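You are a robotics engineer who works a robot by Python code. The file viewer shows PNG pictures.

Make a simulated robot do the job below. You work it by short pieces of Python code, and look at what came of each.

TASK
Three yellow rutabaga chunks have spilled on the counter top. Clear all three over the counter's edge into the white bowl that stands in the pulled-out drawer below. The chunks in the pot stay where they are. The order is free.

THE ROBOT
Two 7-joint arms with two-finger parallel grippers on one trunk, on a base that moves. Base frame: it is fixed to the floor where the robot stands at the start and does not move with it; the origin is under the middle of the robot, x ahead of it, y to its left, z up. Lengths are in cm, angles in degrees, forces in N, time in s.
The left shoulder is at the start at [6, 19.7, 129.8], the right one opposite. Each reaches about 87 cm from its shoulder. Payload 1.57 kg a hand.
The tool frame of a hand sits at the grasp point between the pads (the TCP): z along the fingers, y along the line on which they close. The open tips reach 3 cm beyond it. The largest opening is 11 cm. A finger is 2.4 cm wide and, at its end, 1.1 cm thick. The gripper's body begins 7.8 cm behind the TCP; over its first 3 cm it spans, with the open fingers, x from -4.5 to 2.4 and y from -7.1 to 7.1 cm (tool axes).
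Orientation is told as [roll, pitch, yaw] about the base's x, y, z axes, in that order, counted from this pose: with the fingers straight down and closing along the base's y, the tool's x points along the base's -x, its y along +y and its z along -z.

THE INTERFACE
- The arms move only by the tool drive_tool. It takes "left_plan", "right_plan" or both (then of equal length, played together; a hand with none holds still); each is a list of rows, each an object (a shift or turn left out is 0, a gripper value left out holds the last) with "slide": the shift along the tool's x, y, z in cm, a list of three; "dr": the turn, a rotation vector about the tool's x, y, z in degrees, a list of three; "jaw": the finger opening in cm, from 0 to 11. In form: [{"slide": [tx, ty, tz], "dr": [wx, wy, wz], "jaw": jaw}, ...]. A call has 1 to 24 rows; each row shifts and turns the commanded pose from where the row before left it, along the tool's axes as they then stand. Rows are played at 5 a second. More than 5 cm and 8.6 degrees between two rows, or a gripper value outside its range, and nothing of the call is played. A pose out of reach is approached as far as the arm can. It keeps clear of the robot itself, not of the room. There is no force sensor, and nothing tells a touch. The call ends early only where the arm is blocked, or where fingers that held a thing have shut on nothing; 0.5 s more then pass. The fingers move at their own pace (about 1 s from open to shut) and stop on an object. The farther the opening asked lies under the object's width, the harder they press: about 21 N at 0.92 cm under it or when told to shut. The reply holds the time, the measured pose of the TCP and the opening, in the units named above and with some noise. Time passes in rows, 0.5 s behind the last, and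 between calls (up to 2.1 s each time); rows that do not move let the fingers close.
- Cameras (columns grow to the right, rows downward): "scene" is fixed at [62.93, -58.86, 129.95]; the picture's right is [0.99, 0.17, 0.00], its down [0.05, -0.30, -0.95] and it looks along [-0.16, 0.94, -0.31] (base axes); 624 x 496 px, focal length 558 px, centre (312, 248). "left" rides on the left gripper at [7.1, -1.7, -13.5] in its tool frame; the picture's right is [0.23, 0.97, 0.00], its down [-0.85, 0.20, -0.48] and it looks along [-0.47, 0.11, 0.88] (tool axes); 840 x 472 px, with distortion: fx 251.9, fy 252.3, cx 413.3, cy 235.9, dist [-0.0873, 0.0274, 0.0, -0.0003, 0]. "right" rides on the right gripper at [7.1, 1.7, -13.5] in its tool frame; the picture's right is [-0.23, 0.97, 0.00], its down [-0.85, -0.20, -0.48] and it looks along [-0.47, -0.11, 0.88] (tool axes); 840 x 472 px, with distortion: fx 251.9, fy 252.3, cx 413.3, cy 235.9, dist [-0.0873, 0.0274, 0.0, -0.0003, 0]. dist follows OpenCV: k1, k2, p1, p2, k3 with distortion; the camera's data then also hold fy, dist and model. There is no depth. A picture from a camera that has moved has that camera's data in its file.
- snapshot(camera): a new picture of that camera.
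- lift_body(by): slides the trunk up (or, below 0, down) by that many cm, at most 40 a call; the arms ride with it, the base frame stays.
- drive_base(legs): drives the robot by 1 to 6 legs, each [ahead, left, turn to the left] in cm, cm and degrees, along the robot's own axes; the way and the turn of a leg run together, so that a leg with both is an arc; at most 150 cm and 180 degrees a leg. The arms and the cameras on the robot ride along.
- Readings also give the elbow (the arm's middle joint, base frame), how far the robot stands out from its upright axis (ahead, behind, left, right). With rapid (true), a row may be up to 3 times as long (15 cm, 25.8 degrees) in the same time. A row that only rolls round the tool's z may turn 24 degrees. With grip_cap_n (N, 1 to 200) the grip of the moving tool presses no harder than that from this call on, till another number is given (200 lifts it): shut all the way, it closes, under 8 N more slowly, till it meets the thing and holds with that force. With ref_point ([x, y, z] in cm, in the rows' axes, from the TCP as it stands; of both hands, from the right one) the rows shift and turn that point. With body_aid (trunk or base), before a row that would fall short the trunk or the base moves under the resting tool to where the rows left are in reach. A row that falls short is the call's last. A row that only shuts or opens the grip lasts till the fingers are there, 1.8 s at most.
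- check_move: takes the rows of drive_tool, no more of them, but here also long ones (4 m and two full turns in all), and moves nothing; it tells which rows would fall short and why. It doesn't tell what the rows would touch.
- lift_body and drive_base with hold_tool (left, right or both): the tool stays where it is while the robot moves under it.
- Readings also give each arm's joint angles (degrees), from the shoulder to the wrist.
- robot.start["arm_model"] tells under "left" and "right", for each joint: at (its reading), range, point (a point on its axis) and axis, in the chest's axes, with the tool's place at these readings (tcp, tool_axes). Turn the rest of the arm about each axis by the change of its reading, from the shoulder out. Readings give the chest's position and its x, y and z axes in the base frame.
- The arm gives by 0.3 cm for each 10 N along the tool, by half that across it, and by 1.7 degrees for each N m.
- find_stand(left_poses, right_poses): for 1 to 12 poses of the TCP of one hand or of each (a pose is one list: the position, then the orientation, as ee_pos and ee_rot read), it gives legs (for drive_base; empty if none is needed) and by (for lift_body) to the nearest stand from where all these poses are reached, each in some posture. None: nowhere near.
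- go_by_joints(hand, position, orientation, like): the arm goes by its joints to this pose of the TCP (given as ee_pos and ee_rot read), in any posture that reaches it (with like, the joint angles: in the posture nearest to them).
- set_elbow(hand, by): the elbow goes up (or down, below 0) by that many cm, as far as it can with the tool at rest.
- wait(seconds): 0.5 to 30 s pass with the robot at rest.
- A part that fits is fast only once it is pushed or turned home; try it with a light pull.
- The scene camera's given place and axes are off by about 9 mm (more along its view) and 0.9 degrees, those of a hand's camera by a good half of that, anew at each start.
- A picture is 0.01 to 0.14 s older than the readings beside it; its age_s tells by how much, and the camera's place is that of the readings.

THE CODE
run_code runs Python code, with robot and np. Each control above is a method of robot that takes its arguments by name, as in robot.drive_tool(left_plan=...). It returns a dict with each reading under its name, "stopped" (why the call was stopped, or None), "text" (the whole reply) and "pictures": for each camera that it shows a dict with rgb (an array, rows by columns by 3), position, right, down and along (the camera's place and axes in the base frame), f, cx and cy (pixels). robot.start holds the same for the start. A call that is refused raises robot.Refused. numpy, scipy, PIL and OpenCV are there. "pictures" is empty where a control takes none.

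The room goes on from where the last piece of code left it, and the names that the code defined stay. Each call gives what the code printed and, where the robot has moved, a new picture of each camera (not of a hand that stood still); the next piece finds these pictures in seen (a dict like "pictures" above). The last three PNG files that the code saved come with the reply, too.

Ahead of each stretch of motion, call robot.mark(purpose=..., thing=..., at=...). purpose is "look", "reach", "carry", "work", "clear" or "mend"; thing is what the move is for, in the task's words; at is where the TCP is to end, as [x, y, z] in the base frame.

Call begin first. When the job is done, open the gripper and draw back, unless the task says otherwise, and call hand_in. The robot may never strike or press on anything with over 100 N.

Request:
begin()

```text
The code runs in /workdir/runs/start0.
time_s: 0.0
left_ee_pos: [43.27, 46.97, 120.2]
left_ee_rot: [-0.1, 0.2, 0.0]
left_width: 11.01
left_joint angles: [35.3, 26.0, -1.0, 92.0, 0.5, 62.0, -36.4]
left_elbow: [19.77, 29.76, 156.16]
right_ee_pos: [37.93, 3.27, 113.75]
right_ee_rot: [-0.2, 0.1, 0.0]
right_width: 11.02
right_joint angles: [-22.9, 21.8, 14.9, 113.4, -7.7, 45.6, 42.2]
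right_elbow: [19.15, -13.23, 157.15]
trunk travel left (down, up): [-79.3, 19.7]
robot x, y, heading: [0.23, -0.1, -0.0]
stands out: [48.6, 29.0, 54.0, 28.3]
chest position: [0.29, 0.25, 129.77]
chest axes: [[1.0, 0.0, -0.0019], [0.0, 1.0, -0.0017], [0.0019, 0.0017, 1.0]]
at 0 s; pictures: scene, right, left
```

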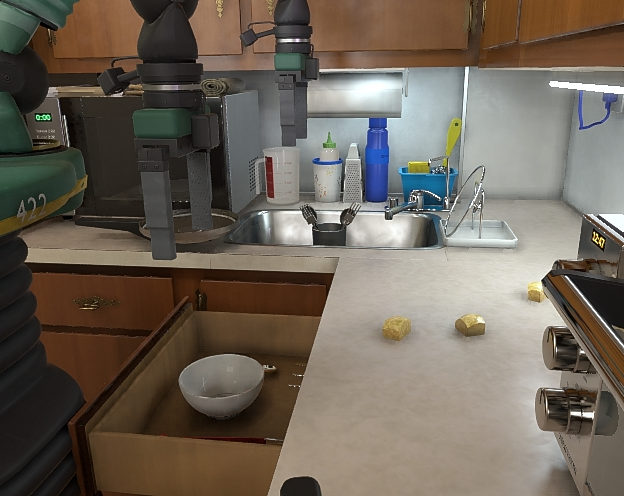

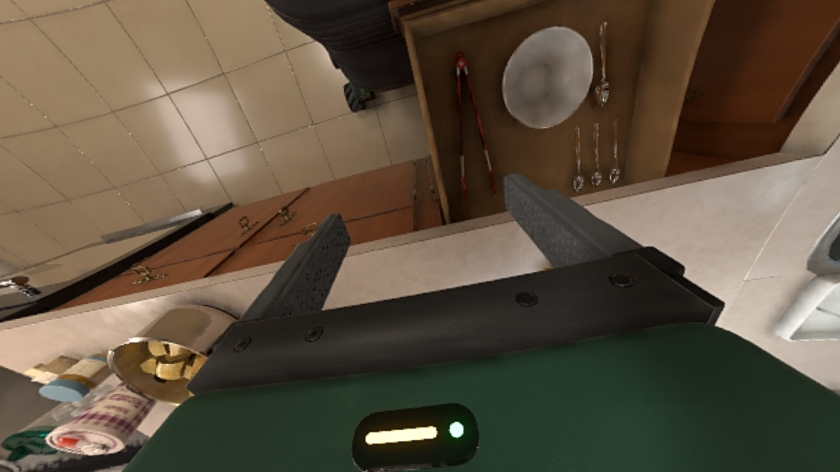

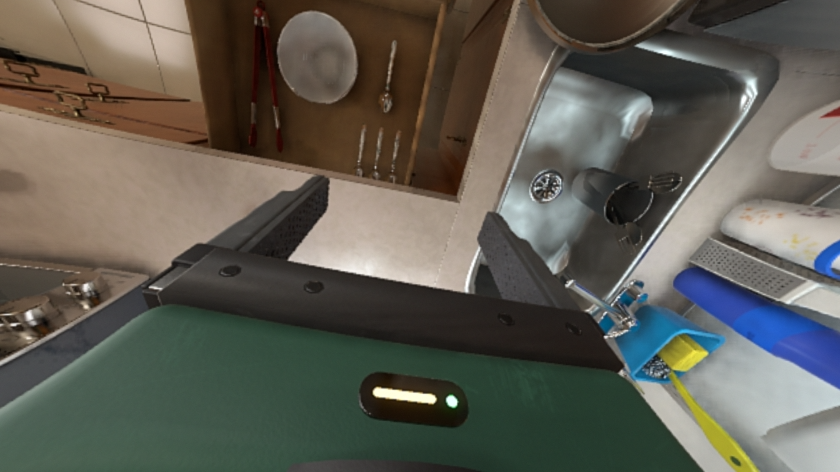

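```python
from PIL import Image
import cv2
s=robot.start
print(s.keys())
for k,p in s['pictures'].items():
    print(k,{a:(b if a!='rgb' else b.shape) for a,b in p.items()})
    Image.fromarray(p['rgb']).resize((p['rgb'].shape[1]*2,p['rgb'].shape[0]*2),Image.LANCZOS).save(f'{k}0.png')
print(s['arm_model'])
print(s['text'])
```

```text
dict_keys(['stopped', 'text', 'time_s', 'left_ee_pos', 'left_ee_rot', 'left_width', 'left_joint angles', 'left_elbow', 'right_ee_pos', 'right_ee_rot', 'right_width', 'right_joint angles', 'right_elbow', 'trunk travel left (down, up)', 'robot x, y, heading', 'stands out', 'chest position', 'chest axes', 'pictures', 'arm_model'])
scene {'position': array([ 62.93, -58.86, 129.95]), 'right': array([0.9851, 0.1717, 0.    ]), 'down': array([ 0.0526, -0.302 , -0.9519]), 'along': array([-0.1635,  0.9377, -0.3066]), 'f': 558.5, 'cx': 312.0, 'cy': 248.0, 'age_s': 0.052, 'rgb': (496, 624, 3)}
right {'position': array([ 30.93,   4.95, 127.42]), 'right': array([ 2.272e-01,  9.739e-01, -9.000e-04]), 'down': array([ 0.8558, -0.1993,  0.4773]), 'along': array([ 0.4647, -0.1093, -0.8787]), 'f': 251.9, 'cx': 413.3, 'cy': 235.9, 'fy': 252.3, 'dist': array([-0.0873,  0.0274,  0.    , -0.0003,  0.    ]), 'model': 'radial', 'age_s': 0.051, 'rgb': (472, 840, 3)}
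left {'position': array([ 36.2 ,  45.14, 133.86]), 'right': array([-0.2271,  0.9739, -0.0016]), 'down': array([0.855 , 0.2003, 0.4783]), 'along': array([ 0.4662,  0.1072, -0.8782]), 'f': 251.9, 'cx': 413.3, 'cy': 235.9, 'fy': 252.3, 'dist': array([-0.0873,  0.0274,  0.    , -0.0003,  0.    ]), 'model': 'radial', 'age_s': 0.05, 'rgb': (472, 840, 3)}
{'left': {'at': [35.31, 25.97, -0.97, 91.99, 0.48, 61.99, -36.4], 'range': [[-129.0, 129.0], [-18.0, 155.0], [-147.0, 147.0], [2.0, 147.0], [-164.0, 164.0], [-115.0, 115.0], [-172.0, 172.0]], 'point': [[5.77, 19.52, -9.86], [5.75, 19.5, 0.14], [9.06, 21.84, 8.53], [19.37, 29.21, 26.56], [27.76, 35.36, 25.08], [42.74, 46.41, 15.27], [42.76, 46.43, 8.27]], 'axis': [[-0.0019, -0.0017, 1.0], [-0.578, 0.816, 0.0003], [-0.3556, -0.2515, -0.9002], [-0.5903, 0.8071, 0.0076], [-0.7119, -0.5251, 0.4664], [-0.5935, 0.8049, 0.0003], [-0.0028, -0.0024, 1.0]], 'slides': [False, False, False, False, False, False, False], 'tcp': [42.81, 46.47, -9.03], 'tool_axes': [[-1.0, 0.0, -0.0028], [0.0, 1.0, 0.0024], [0.0028, 0.0024, -1.0]]}, 'right': {'at': [-22.95, 21.82, 14.85, 113.43, -7.68, 45.61, 42.15], 'range': [[-129.0, 129.0], [-18.0, 155.0], [-147.0, 147.0], [2.0, 147.0], [-164.0, 164.0], [-115.0, 115.0], [-172.0, 172.0]], 'point': [[5.77, -19.92, -9.93], [5.75, -19.94, 0.07], [8.92, -18.6, 8.73], [18.9, -13.41, 27.67], [26.3, -7.35, 23.3], [37.49, 2.77, 8.63], [37.51, 2.79, 1.63]], 'axis': [[0.0019, 0.0017, -1.0], [-0.3899, 0.9208, 0.0008], [0.3404, 0.1433, 0.9293], [-0.5962, 0.7972, 0.0955], [0.5318, 0.4812, -0.6969], [-0.6712, 0.7413, -0.0003], [0.0029, 0.0022, -1.0]], 'slides': [False, False, False, False, False, False, False], 'tcp': [37.56, 2.83, -15.67], 'tool_axes': [[-1.0, -0.0001, -0.0029], [-0.0001, 1.0, 0.0022], [0.0029, 0.0022, -1.0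]]}}
time_s: 0.0
left_ee_pos: [43.27, 46.97, 120.2]
left_ee_rot: [-0.1, 0.2, 0.0]
left_width: 11.01
left_joint angles: [35.3, 26.0, -1.0, 92.0, 0.5, 62.0, -36.4]
left_elbow: [19.77, 29.76, 156.16]
right_ee_pos: [37.93, 3.27, 113.75]
right_ee_rot: [-0.2, 0.1, 0.0]
right_width: 11.02
right_joint angles: [-22.9, 21.8, 14.9, 113.4, -7.7, 45.6, 42.2]
right_elbow: [19.15, -13.23, 157.15]
trunk travel left (down, up): [-79.3, 19.7]
robot x, y, heading: [0.23, -0.1, -0.0]
stands out: [48.6, 29.0, 54.0, 28.3]
chest position: [0.29, 0.25, 129.77]
chest axes: [[1.0, 0.0, -0.0019], [0.0, 1.0, -0.0017], [0.0019, 0.0017, 1.0]]
at 0 s; pictures: scene0.png, right0.png, left0.png
```

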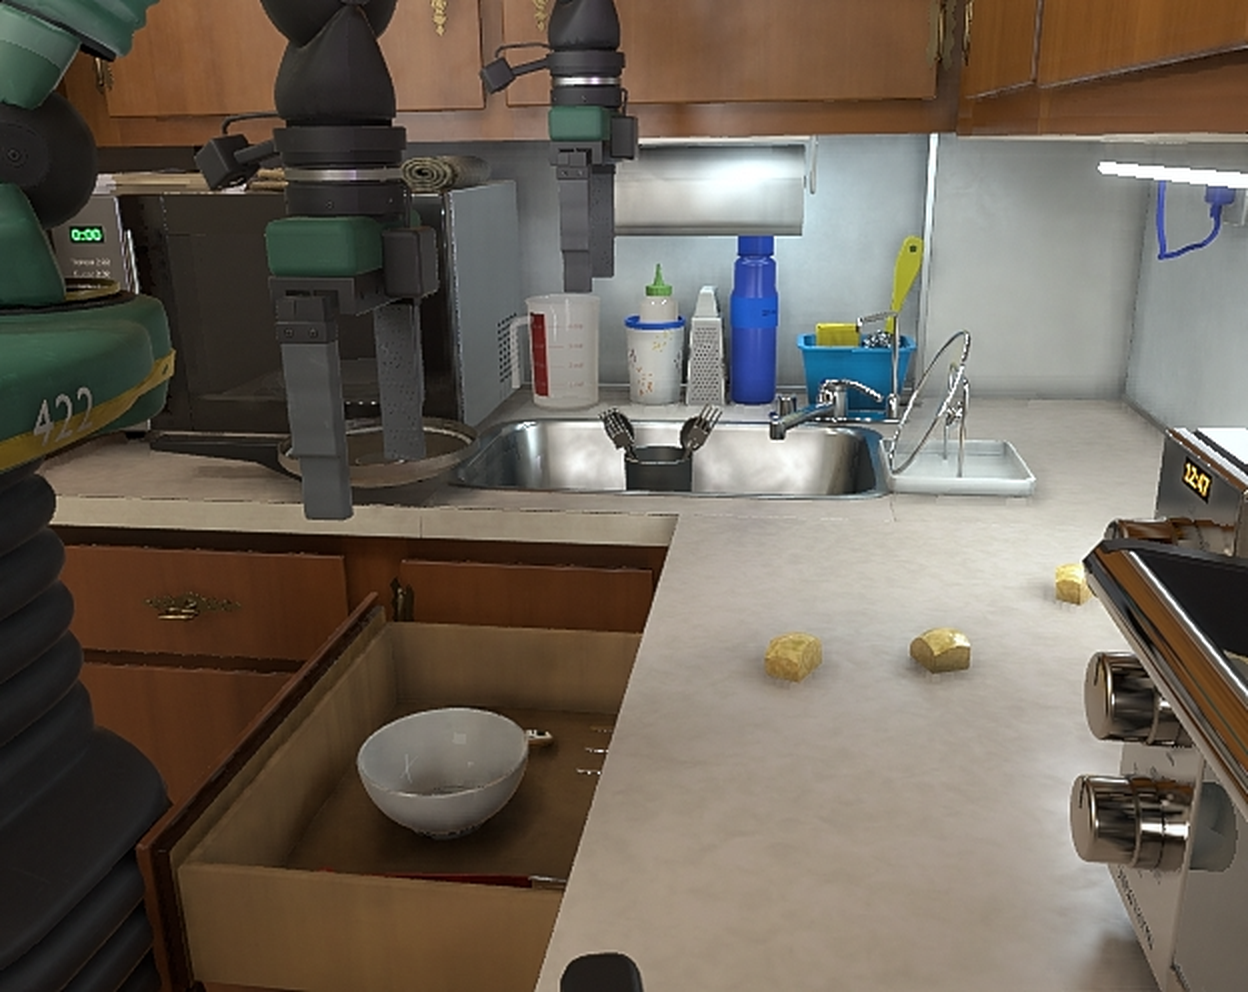

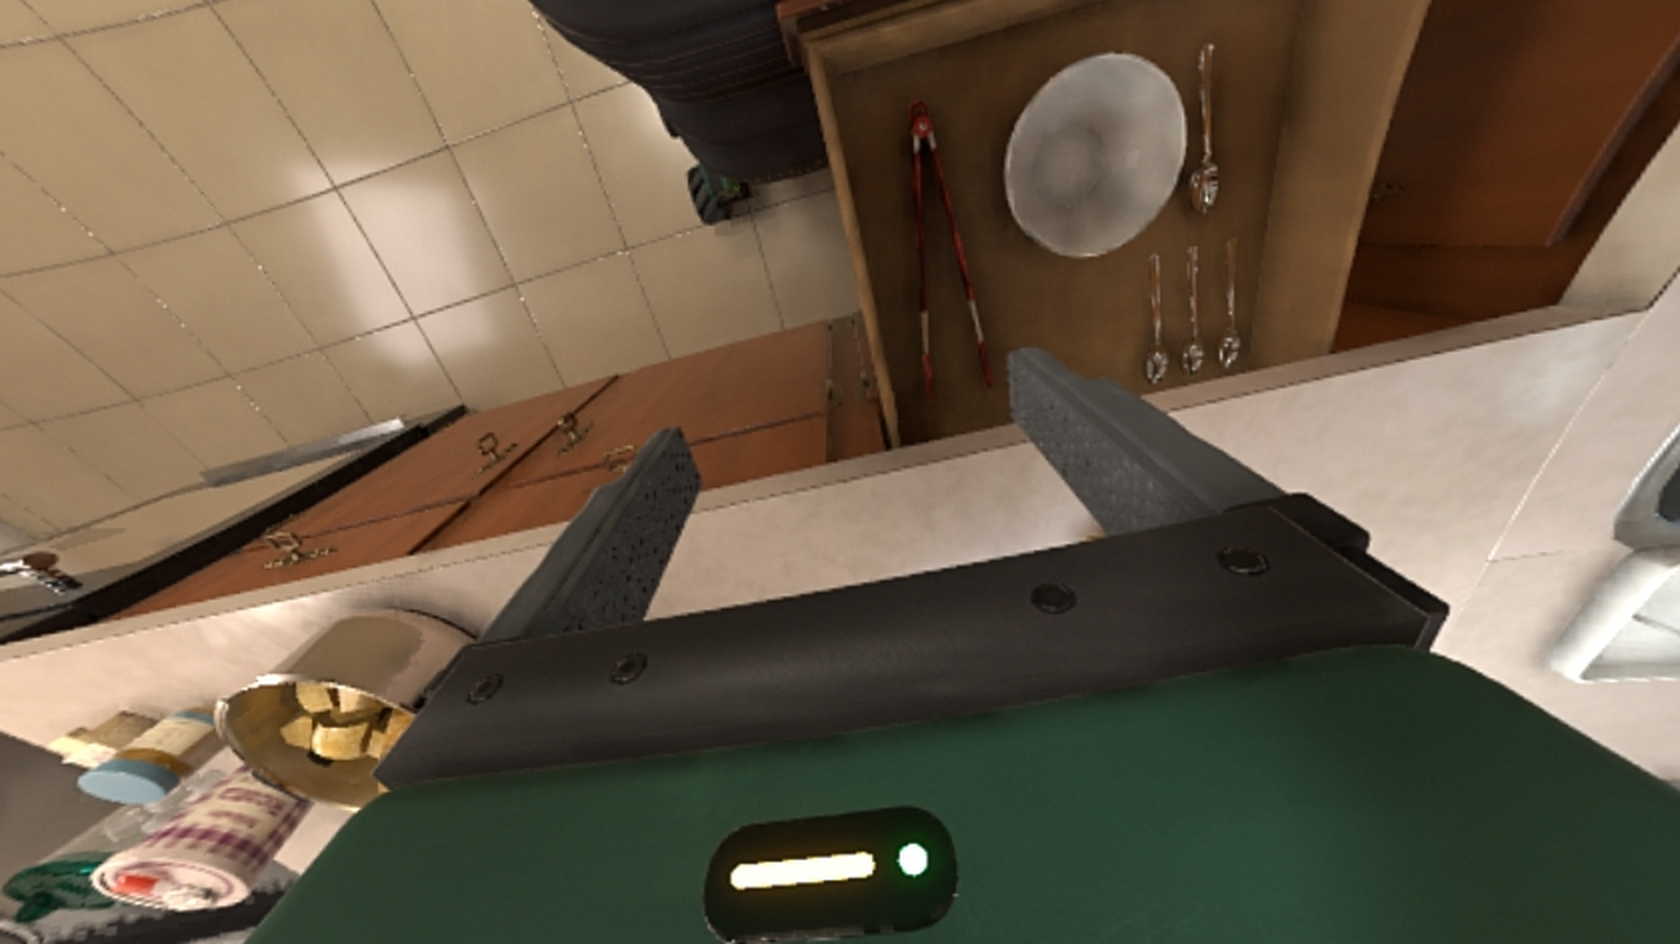

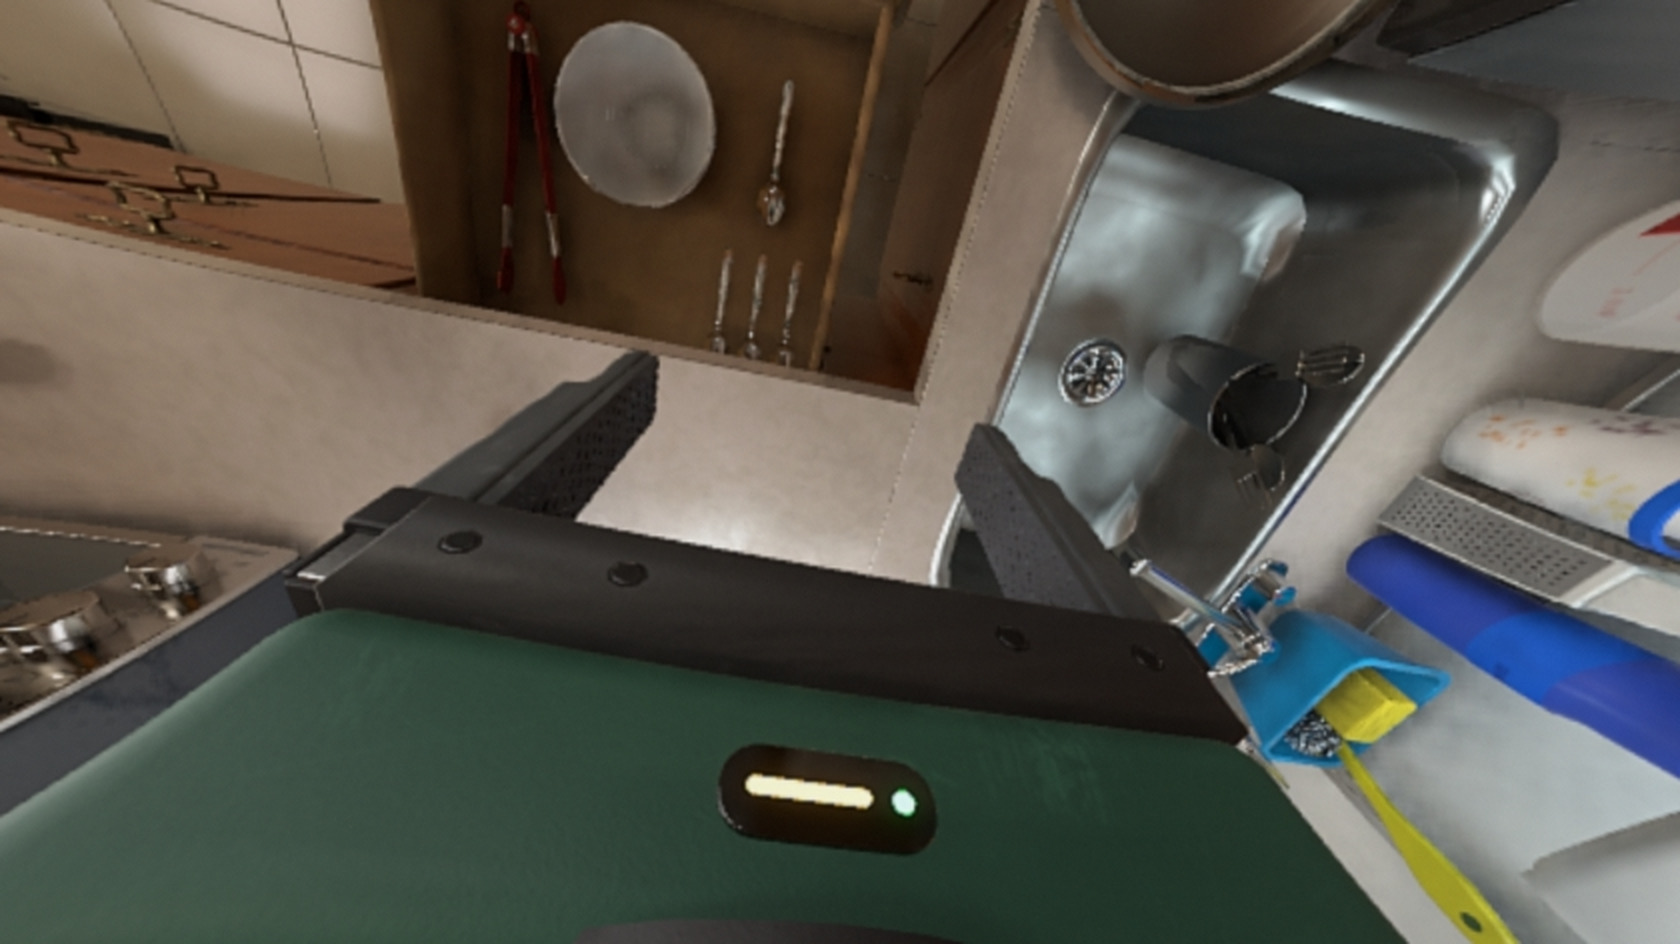

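```python
from scipy.spatial.transform import Rotation as Rot
from scipy.optimize import least_squares
P0=s['pictures']
def ray(p,u,v):
    if 'dist' in p:
        K=np.array([[p['f'],0,p['cx']],[0,p['fy'],p['cy']],[0,0,1]])
        x,y=cv2.undistortPointsIter(np.array([[[u,v]]],float),K,np.array(p['dist']),None,None,(3,100,1e-9))[0,0]
    else:
        x,y=(u-p['cx'])/p['f'],(v-p['cy'])/p['f']
    d=p['right']*x+p['down']*y+p['along']
    return np.array(p['position']),d/np.linalg.norm(d)
def proj(p,X):
    X=np.atleast_2d(X)-p['position']
    z=X@p['along'];x=X@p['right']/z;y=X@p['down']/z
    if 'dist' in p:
        k1,k2,p1,p2,k3=p['dist'];r=x*x+y*y;a=1+k1*r+k2*r*r
        x,y=x*a+2*p1*x*y+p2*(r+2*x*x),y*a+p1*(r+2*y*y)+2*p2*x*y
    return np.c_[p['cx']+p['f']*x,p['cy']+p.get('fy',p['f'])*y]
def tri(*obs):
    A=np.zeros((3,3));b=np.zeros(3);R=[ray(*o) for o in obs]
    for o,d in R:
        M=np.eye(3)-np.outer(d,d);A+=M;b+=M@o
    X=np.linalg.solve(A,b)
    return X.round(2),[round(float(np.linalg.norm(np.cross(X-o,d))),2) for o,d in R]
def onz(p,u,v,z):
    o,d=ray(p,u,v);return (o+d*(z-o[2])/d[2]).round(2)
S,R_,L_=P0['scene'],P0['right'],P0['left']
print('corner',tri((S,339,257.5),(R_,824,155),(L_,458,202)))
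print('spoon bowl',tri((S,271,368),(R_,602,96),(L_,385.5,103)))
print('tongs hinge',tri((R_,461,62),(L_,259.5,11)))
def crop(p,box,k,name):
    im=Image.fromarray(p['rgb']).crop(box);im=im.resize((im.width*k,im.height*k),Image.BICUBIC);im.save(name)
crop(S,(364,250,624,380),6,'a.png')
crop(S,(150,320,320,450),7,'b.png')
```

```text
corner (array([49.49, 56.66, 91.83]), [1.56, 1.45, 0.57])
spoon bowl (array([37.54, 39.91, 72.67]), [1.23, 1.69, 0.8])
tongs hinge (array([27.05, 14.28, 76.75]), [0.48, 0.48])
at 0 s; pictures: a.png, b.png
```

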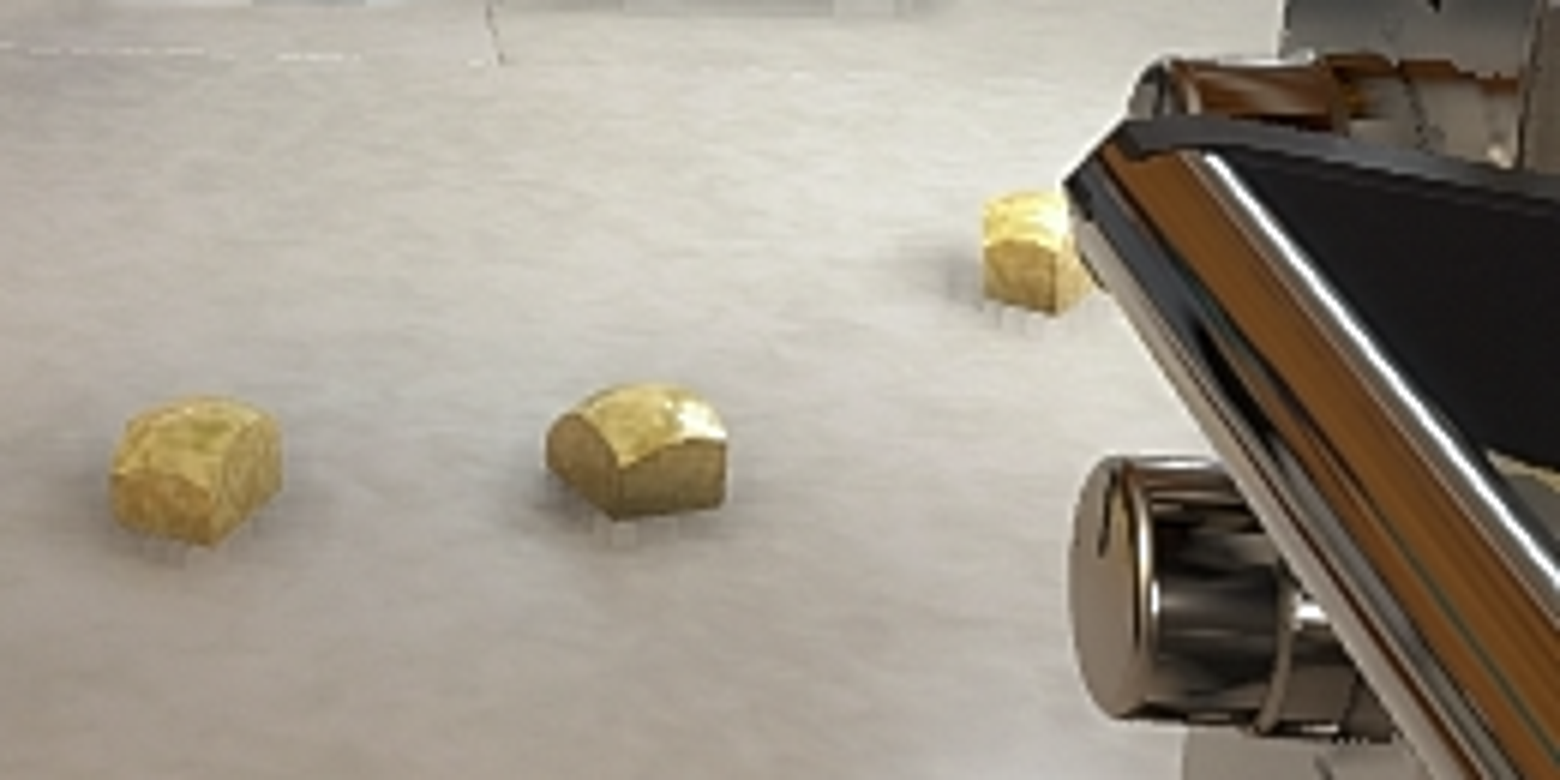

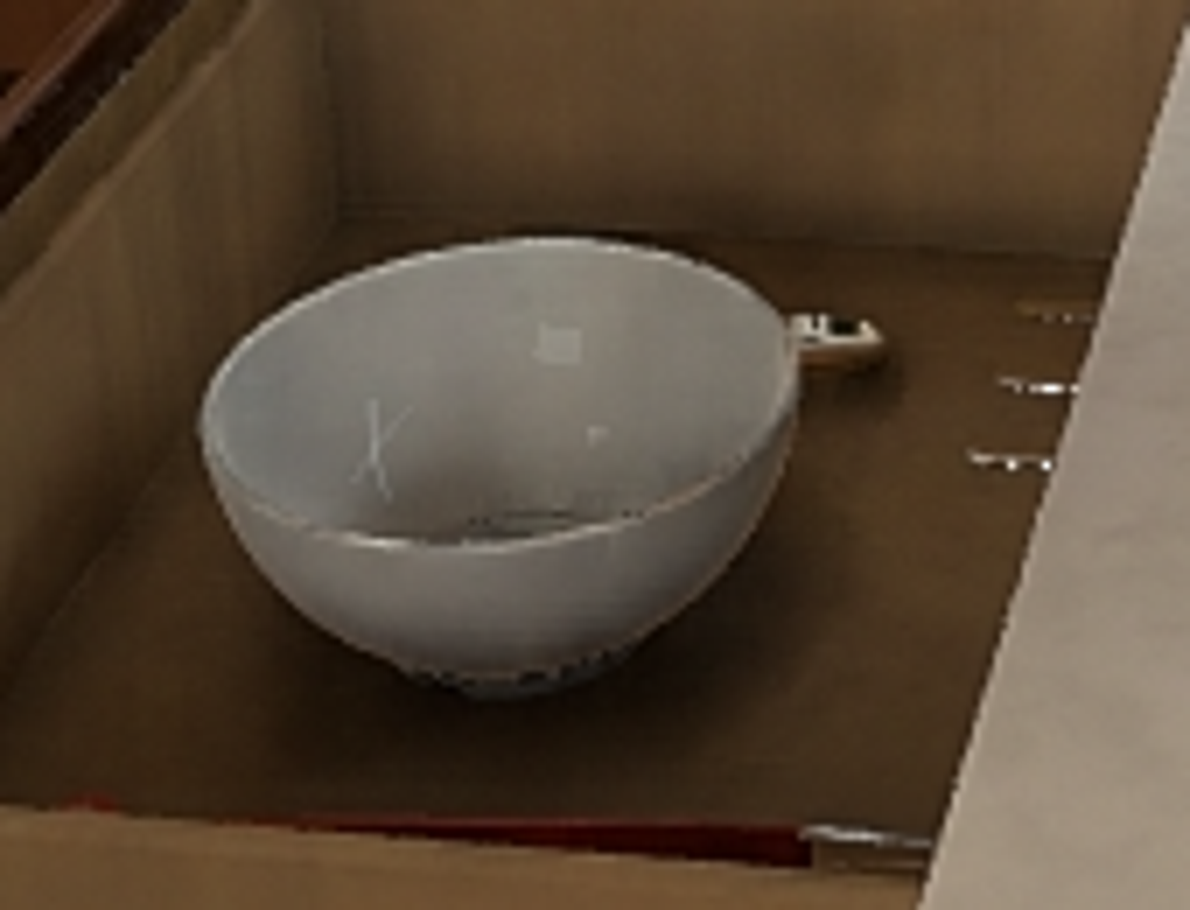

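```python
for z in (90,91,92):
    print(z,[onz(S,u,v,z+1.3) for u,v in ((396.5,328),(470,325),(537,292))])
    print('  edge',onz(S,339,257.5,z),onz(S,268,495,z))
for h in ('right','left'):
    p=np.array(s[h+'_ee_pos'])
    for sg in(-1,1):
        print(h,sg,proj(S,[p+[dx,sg*dy,-3] for dx in(-1.2,1.2) for dy in (5.5,6.6)]).round(1).tolist())
crop(S,(130,110,330,280),7,'a.png')
crop(R_,(480,0,840,220),4,'b.png')
crop(L_,(180,0,540,240),4,'c.png')
```

```text
90 [array([62.33, 21.45, 91.3 ]), array([73.74, 24.53, 91.3 ]), array([86.99, 40.71, 91.3 ])]
  edge [48.7  57.59 90.  ] [ 50.97 -15.45  90.  ]
91 [array([62.34, 19.37, 92.3 ]), array([73.46, 22.37, 92.3 ]), array([86.36, 38.14, 92.3 ])]
  edge [49.06 54.67 91.  ] [ 51.27 -16.54  91.  ]
92 [array([62.36, 17.3 , 93.3 ]), array([73.18, 20.21, 93.3 ]), array([85.74, 35.56, 93.3 ])]
  edge [49.41 51.76 92.  ] [ 51.57 -17.62  92.  ]
right -1 [[170.0, 246.2], [166.0, 249.2], [190.1, 247.3], [186.4, 250.3]]
right 1 [[204.2, 221.2], [207.1, 219.1], [221.7, 222.1], [224.4, 219.9]]
left -1 [[293.7, 141.9], [292.5, 142.7], [306.7, 142.2], [305.6, 143.0]]
left 1 [[304.8, 135.1], [305.8, 134.5], [316.7, 135.3], [317.6, 134.7]]
at 0 s; pictures: a.png, b.png, c.png
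```

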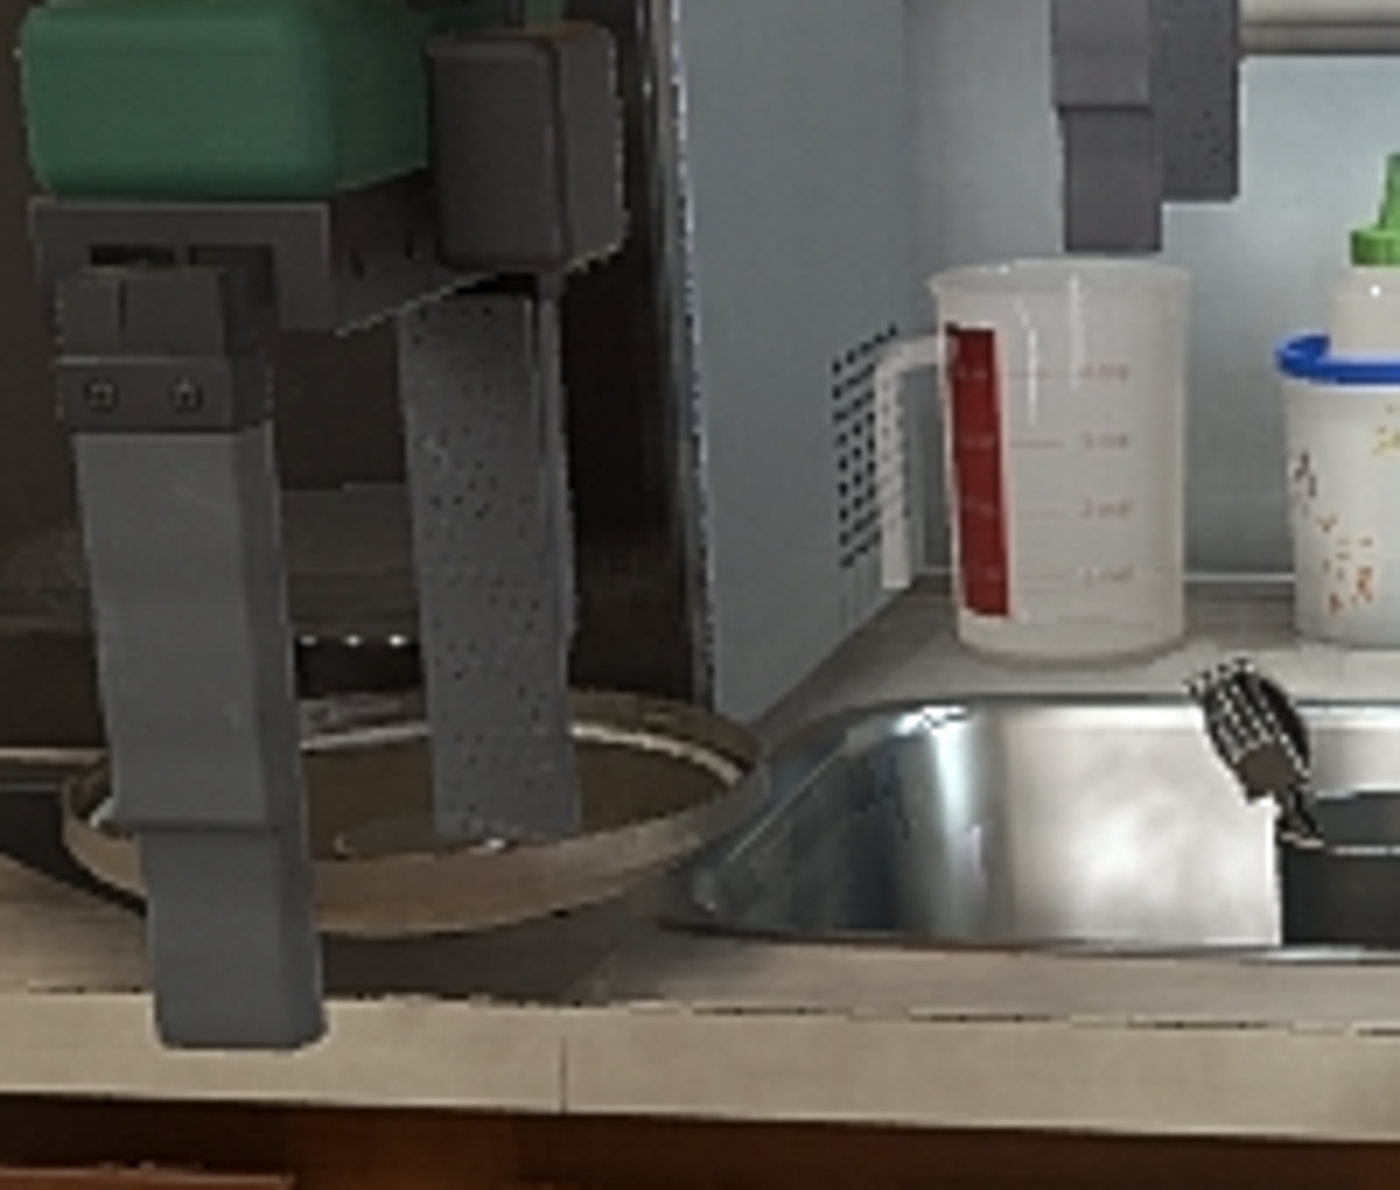

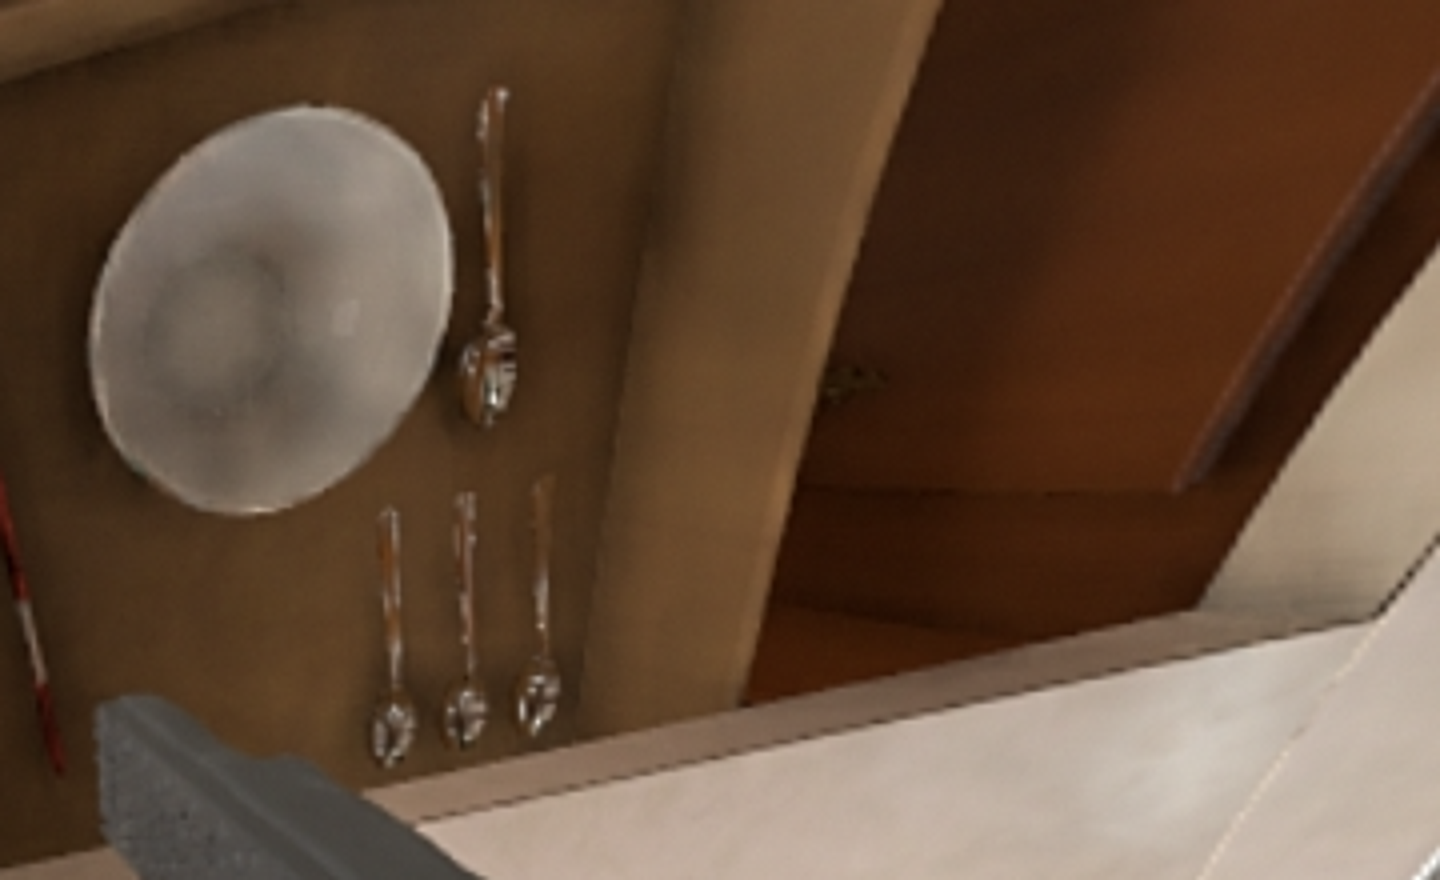

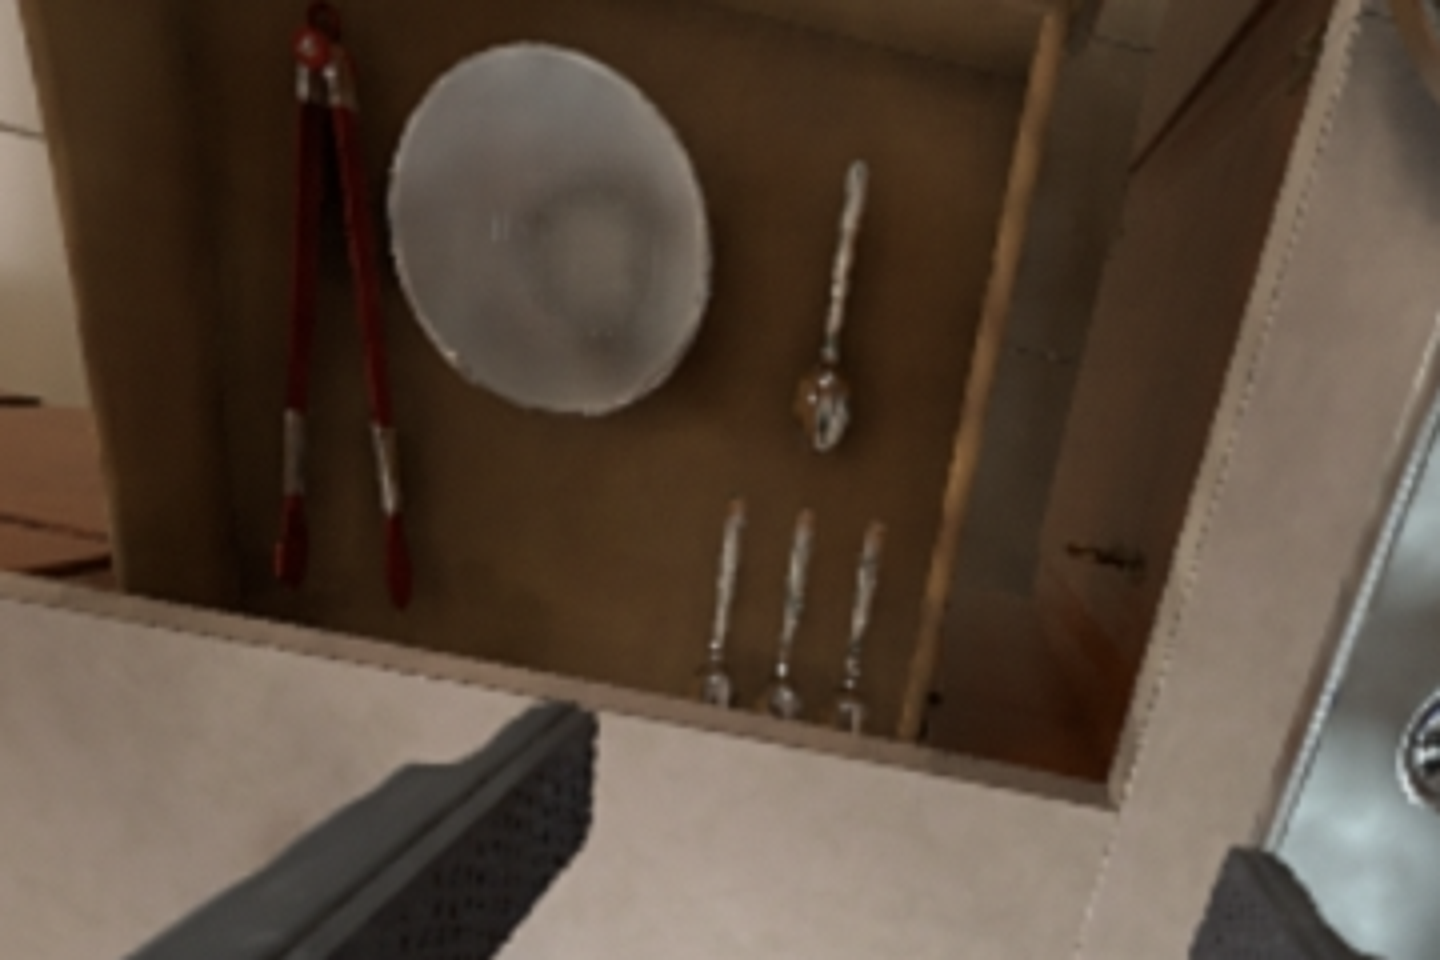

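```python
def adj(p,x):
    q=dict(p);B=np.c_[p['right'],p['down'],p['along']]
    B2=B@Rot.from_rotvec(np.radians(x[3:6])).as_matrix()
    q['position']=np.array(p['position'])+B@x[:3];q['right'],q['down'],q['along']=B2.T
    return q
def toolR(rpy): return Rot.from_euler('xyz',rpy,degrees=True).as_matrix()@np.diag([-1,1,-1])
def tp(rd,h,v): return np.array(rd[h+'_ee_pos'])+toolR(rd[h+'_ee_rot'])@np.array(v)
known=[('S',tp(s,'right',[1.2,-6.6,3]),(152.7,259.6)),('S',tp(s,'right',[-1.2,-6.6,3]),(173,260.3)),('S',tp(s,'right',[-1.2,-5.5,3]),(176.7,257.5)),
('S',tp(s,'right',[1.2,5.5,3]),(192.6,229.3)),('S',tp(s,'right',[-1.2,5.5,3]),(210,230)),
('S',tp(s,'left',[1.2,-6.6,3]),(282.3,145.7)),('S',tp(s,'left',[-1.2,-5.5,3]),(295.9,145.5)),('S',tp(s,'left',[-1.2,6.6,3]),(306.9,138.3))]
feats={'corner':dict(S=(339,257.5),R=(824.5,153.8),L=(460,202.5)),
'bigtip':dict(S=(276.4,368.9),R=(601.3,107),L=(385.5,113)),
's1':dict(S=(288.3,385.4),R=(577.3,127),L=(364.5,124.8)),
's2':dict(S=(292.9,374.7),R=(596.5,123),L=(381.5,127.5)),
's3':dict(S=(295.4,364),R=(616.3,119),L=(399,130.3)),
'bigend':dict(R=(604.3,21.8),L=(394.5,40)),
'tong':dict(R=(495,193.8),L=(280.5,151.8))}
rim={'S':[(150+a/7,320+b/7) for a,b in [(201,420),(300,295),(550,236),(700,260),(797,355),(700,482),(450,547),(280,517)]],
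'R':[(480+a/4,b/4) for a,b in [(310,105),(420,155),(454,270),(400,412),(250,517),(135,472),(89,340),(160,178)]],
'L':[(180+a/4,b/4) for a,b in [(530,42),(650,100),(711,260),(680,360),(585,415),(452,362),(389,210),(435,85)]]}
edge={'S':[(268,495),(150+1188/7,320+25/7),(150+918/7,320+908/7)],'R':[(480+420/4,825/4),(350,256.5),(100,311)],'L':[(180,598/4),(180+520/4,697/4)]}
names=list(feats);raw={'S':S,'R':R_,'L':L_}
def unpack(x): return {k:adj(raw[k],x[6*i:6*i+6]) for i,k in enumerate('SRL')}
def res(x):
    C=unpack(x);r=[]
    r+=list(x[:6]/[.6,.6,1,.7,.7,.7])+list(x[6:12]/[.35,.35,.5,.4,.4,.4])+list(x[12:18]/[.35,.35,.5,.4,.4,.4])
    for c,X,uv in known: r+=list((proj(C[c],X)[0]-uv)/1.2)
    for i,n in enumerate(names):
        for c,uv in feats[n].items(): r+=list((proj(C[c],x[23+3*i:26+3*i])[0]-uv)/1.)
    bx,by,bz,br=x[18:22];t=np.linspace(0,2*np.pi,1500)
    for c,pts in rim.items():
        for uv in pts:
            o,d=ray(C[c],*uv);X=o+d*(bz-o[2])/d[2];r.append((np.hypot(X[0]-bx,X[1]-by)-br)/.25)
    cn=x[23:26]
    for c,pts in edge.items():
        for uv in pts:
            o,d=ray(C[c],*uv);X=o+d*(cn[2]-o[2])/d[2];r.append((X[0]-cn[0]-x[22]*(X[1]-cn[1]))/.3)
    return np.array(r)
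x0=np.r_[np.zeros(18),33,26,79,7.5,0,np.concatenate([tri(*[(raw[c],*uv) for c,uv in feats[n].items()])[0] for n in names])]
o=least_squares(res,x0);x=o.x
sd=np.sqrt(np.diag(np.linalg.inv(o.jac.T@o.jac)))
print(o.cost,x[:18].reshape(3,6).round(2),x[18:23].round(3),sd[18:23].round(2))
for i,n in enumerate(names):print(n,x[23+3*i:26+3*i].round(2),sd[23+3*i:26+3*i].round(2))
print(res(x).round(1))
C=unpack(x);cal={'scene':x[:6].copy(),'right':x[6:12].copy(),'left':x[12:18].copy()};zc=x[25]
f=lambda a,b:onz(C['S'],364+a/6,250+b/6,zc)
print('A',f(112,522),f(212,547),f(282,490))
print('B',f(548,472),f(618,521),f(726,506))
print('C',f(984,298),f(1056,315),f(1095,285))
```

```text
13.259522560902408 [[ 0.46 -0.69  1.37  0.14  0.61  0.93]
 [-0.38 -0.01  0.69 -0.13 -0.72 -0.07]
 [ 0.24 -0.   -0.05 -0.03  0.18  0.4 ]] [ 3.2911e+01  2.6614e+01  7.8861e+01  7.5120e+00 -1.8000e-02] [0.25 0.35 0.38 0.07 0.  ]
corner [50.3  57.48 91.11] [0.25 0.51 0.34]
bigtip [39.73 40.09 72.79] [0.28 0.45 0.49]
s1 [42.99 35.89 71.91] [0.28 0.43 0.49]
s2 [42.96 39.85 71.94] [0.29 0.46 0.49]
s3 [42.81 43.81 72.11] [0.29 0.48 0.5 ]
bigend [25.88 39.39 72.5 ] [0.32 0.45 0.57]
tong [53.02 17.27 73.56] [0.36 0.37 0.7 ]
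[ 0.8 -1.1  1.4  0.2  0.9  1.3 -1.1 -0.   1.4 -0.3 -1.8 -0.2  0.7 -0.
 -0.1 -0.1  0.5  1.  -0.4 -0.3  0.1 -0.1  0.3 -0.5 -0.4  0.1  0.   0.
 -0.2  0.9  0.5  0.6  0.6  0.  -0.3 -0.1  0.   0.1 -0.1  0.3  0.3  0.
  0.  -0.5 -0.3  0.2  0.3 -0.3 -0.4  0.7  0.5 -1.  -0.6 -0.3 -0.4  0.5
  0.5  0.1 -0.2 -0.2 -0.3 -0.4  0.   0.6 -0.1 -0.5 -0.2  0.6 -0.  -0.1
 -0.   0.1 -0.3 -0.1  0.1  0.  -0.1 -0.6  0.2  0.2  0.2  0.6  0.5 -1.1
  0.4  0.2  0.4  0.  -0.3 -0.3 -0.1  0.2  0.   0.1  0.1 -0.6 -0.3  0.2
 -0.4  0.3 -0.3  0.3  0.   0.4]
A [61.2  20.55 91.11] [63.73 19.51 91.11] [65.49 22.97 91.11]
B [72.38 24.95 91.11] [73.89 22.31 91.11] [76.7  23.54 91.11]
C [85.95 38.41 91.11] [87.74 37.38 91.11] [89.37 39.85 91.11]
at 0 s; pictures: none, as the robot has not moved
```

```python
Sc,Rc,Lc=C['S'],C['R'],C['L']
def ony(p,u,v,y):
    o,d=ray(p,u,v);return (o+d*(y-o[1])/d[1]).round(1)
def onx(p,u,v,xx):
    o,d=ray(p,u,v);return (o+d*(xx-o[0])/d[0]).round(1)
print('drawer box corner',tri((Sc,90,433),(Rc,402,20)))
print('drawer front corner',tri((Sc,68,423),(Rc,389,3)))
print('drawer far corner',tri((Sc,193,311),(Lc,443,2)))
for y in(-10,-5,0,5,10):print(y,'bellows',ony(Sc,85,400,y),ony(Sc,47,360,y),ony(Sc,28,250,y),'chest',ony(Sc,87,180,y),ony(Sc,80,207,y))
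print('wheel',onz(Rc,352,97,7),onz(Rc,357,111,7),'skirt',onz(Rc,375,92,20),onz(Rc,412,84,20))
print('wall corner',onz(Sc,563,200,zc))
print('cab corner',[ony(Sc,478,67,y) for y in (85,90,95)])
print('toaster knobs',tri((Sc,545,409),(Lc,82,277)))
print('toaster',onz(Sc,555,440,zc+1),onz(Sc,583,495,zc+1),onz(Lc,148,275,zc+1))
for pose in ([63.3,21.8,94.5,0,0,-25],[74.5,24.2,94.5,0,-20,25],[87.7,39.2,94,0,-45,-30],[87.7,39.2,94,0,-45,15],[87.7,39.2,94,0,-45,57],[87.7,39.2,94,0,-65,15],[32.9,26.6,78,0,0,0]):
    print(pose,robot.find_stand(left_poses=[pose])['text'])
crop(S,(0,0,208,496),3,'a.png');crop(R_,(230,0,470,160),6,'b.png');crop(S,(416,0,624,496),3,'c.png')
```

```text
drawer box corner (array([20.14,  4.98, 80.91]), [0.2, 0.2])
drawer front corner (array([18.25,  3.6 , 83.36]), [0.05, 0.05])
drawer far corner (array([20.21, 47.  , 81.28]), [0.06, 0.06])
-10 bellows [ 30.7 -10.   96.9] [ 27.  -10.  101.4] [ 27.1 -10.  113.6] chest [ 34.4 -10.  120.7] [ 33.3 -10.  118.1]
-5 bellows [27.3 -5.  93.4] [23.2 -5.  98.4] [ 23.2  -5.  111.8] chest [ 31.3  -5.  119.7] [ 30.1  -5.  116.8]
0 bellows [23.8  0.  89.9] [19.4  0.  95.3] [ 19.4   0.  110.1] chest [ 28.3   0.  118.7] [ 27.    0.  115.5]
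5 bellows [20.4  5.  86.4] [15.6  5.  92.3] [ 15.6   5.  108.3] chest [ 25.3   5.  117.7] [ 23.8   5.  114.3]
10 bellows [17.  10.  82.9] [11.8 10.  89.3] [ 11.8  10.  106.6] chest [ 22.2  10.  116.7] [ 20.7  10.  113. ]
wheel [ 22.87 -21.99   7.  ] [ 28.68 -21.68   7.  ] skirt [ 24.29 -10.08  20.  ] [24.99  4.11 20.  ]
wall corner [112.4  120.4   91.11]
cab corner [array([ 80. ,  85. , 130.3]), array([ 80.6,  90. , 130.3]), array([ 81.2,  95. , 130.3])]
toaster knobs (array([77.18, -8.47, 98.89]), [0.35, 0.35])
toaster [80.38 -3.24 92.11] [ 80.92 -11.36  92.11] [80.79 -4.41 92.11]
[63.3, 21.8, 94.5, 0, 0, -25] legs: [[7.5, -7.5, 0.0], [0.0, 0.0, -15.0]]
by: 0.0
[74.5, 24.2, 94.5, 0, -20, 25] legs: [[15.0, -15.0, 0.0]]
by: 0.0
[87.7, 39.2, 94, 0, -45, -30] legs: [[0.0, 22.5, 0.0], [0.0, 0.0, -60.0]]
by: -20.0
[87.7, 39.2, 94, 0, -45, 15] legs: [[22.5, -15.0, 0.0]]
by: -20.0
[87.7, 39.2, 94, 0, -45, 57] legs: [[22.5, -15.0, 0.0]]
by: -20.0
[87.7, 39.2, 94, 0, -65, 15] legs: [[22.5, -15.0, 0.0]]
by: -10.0
[32.9, 26.6, 78, 0, 0, 0] legs: []
by: 0.0
at 0 s; pictures: scene, a.png, b.png, c.png
```

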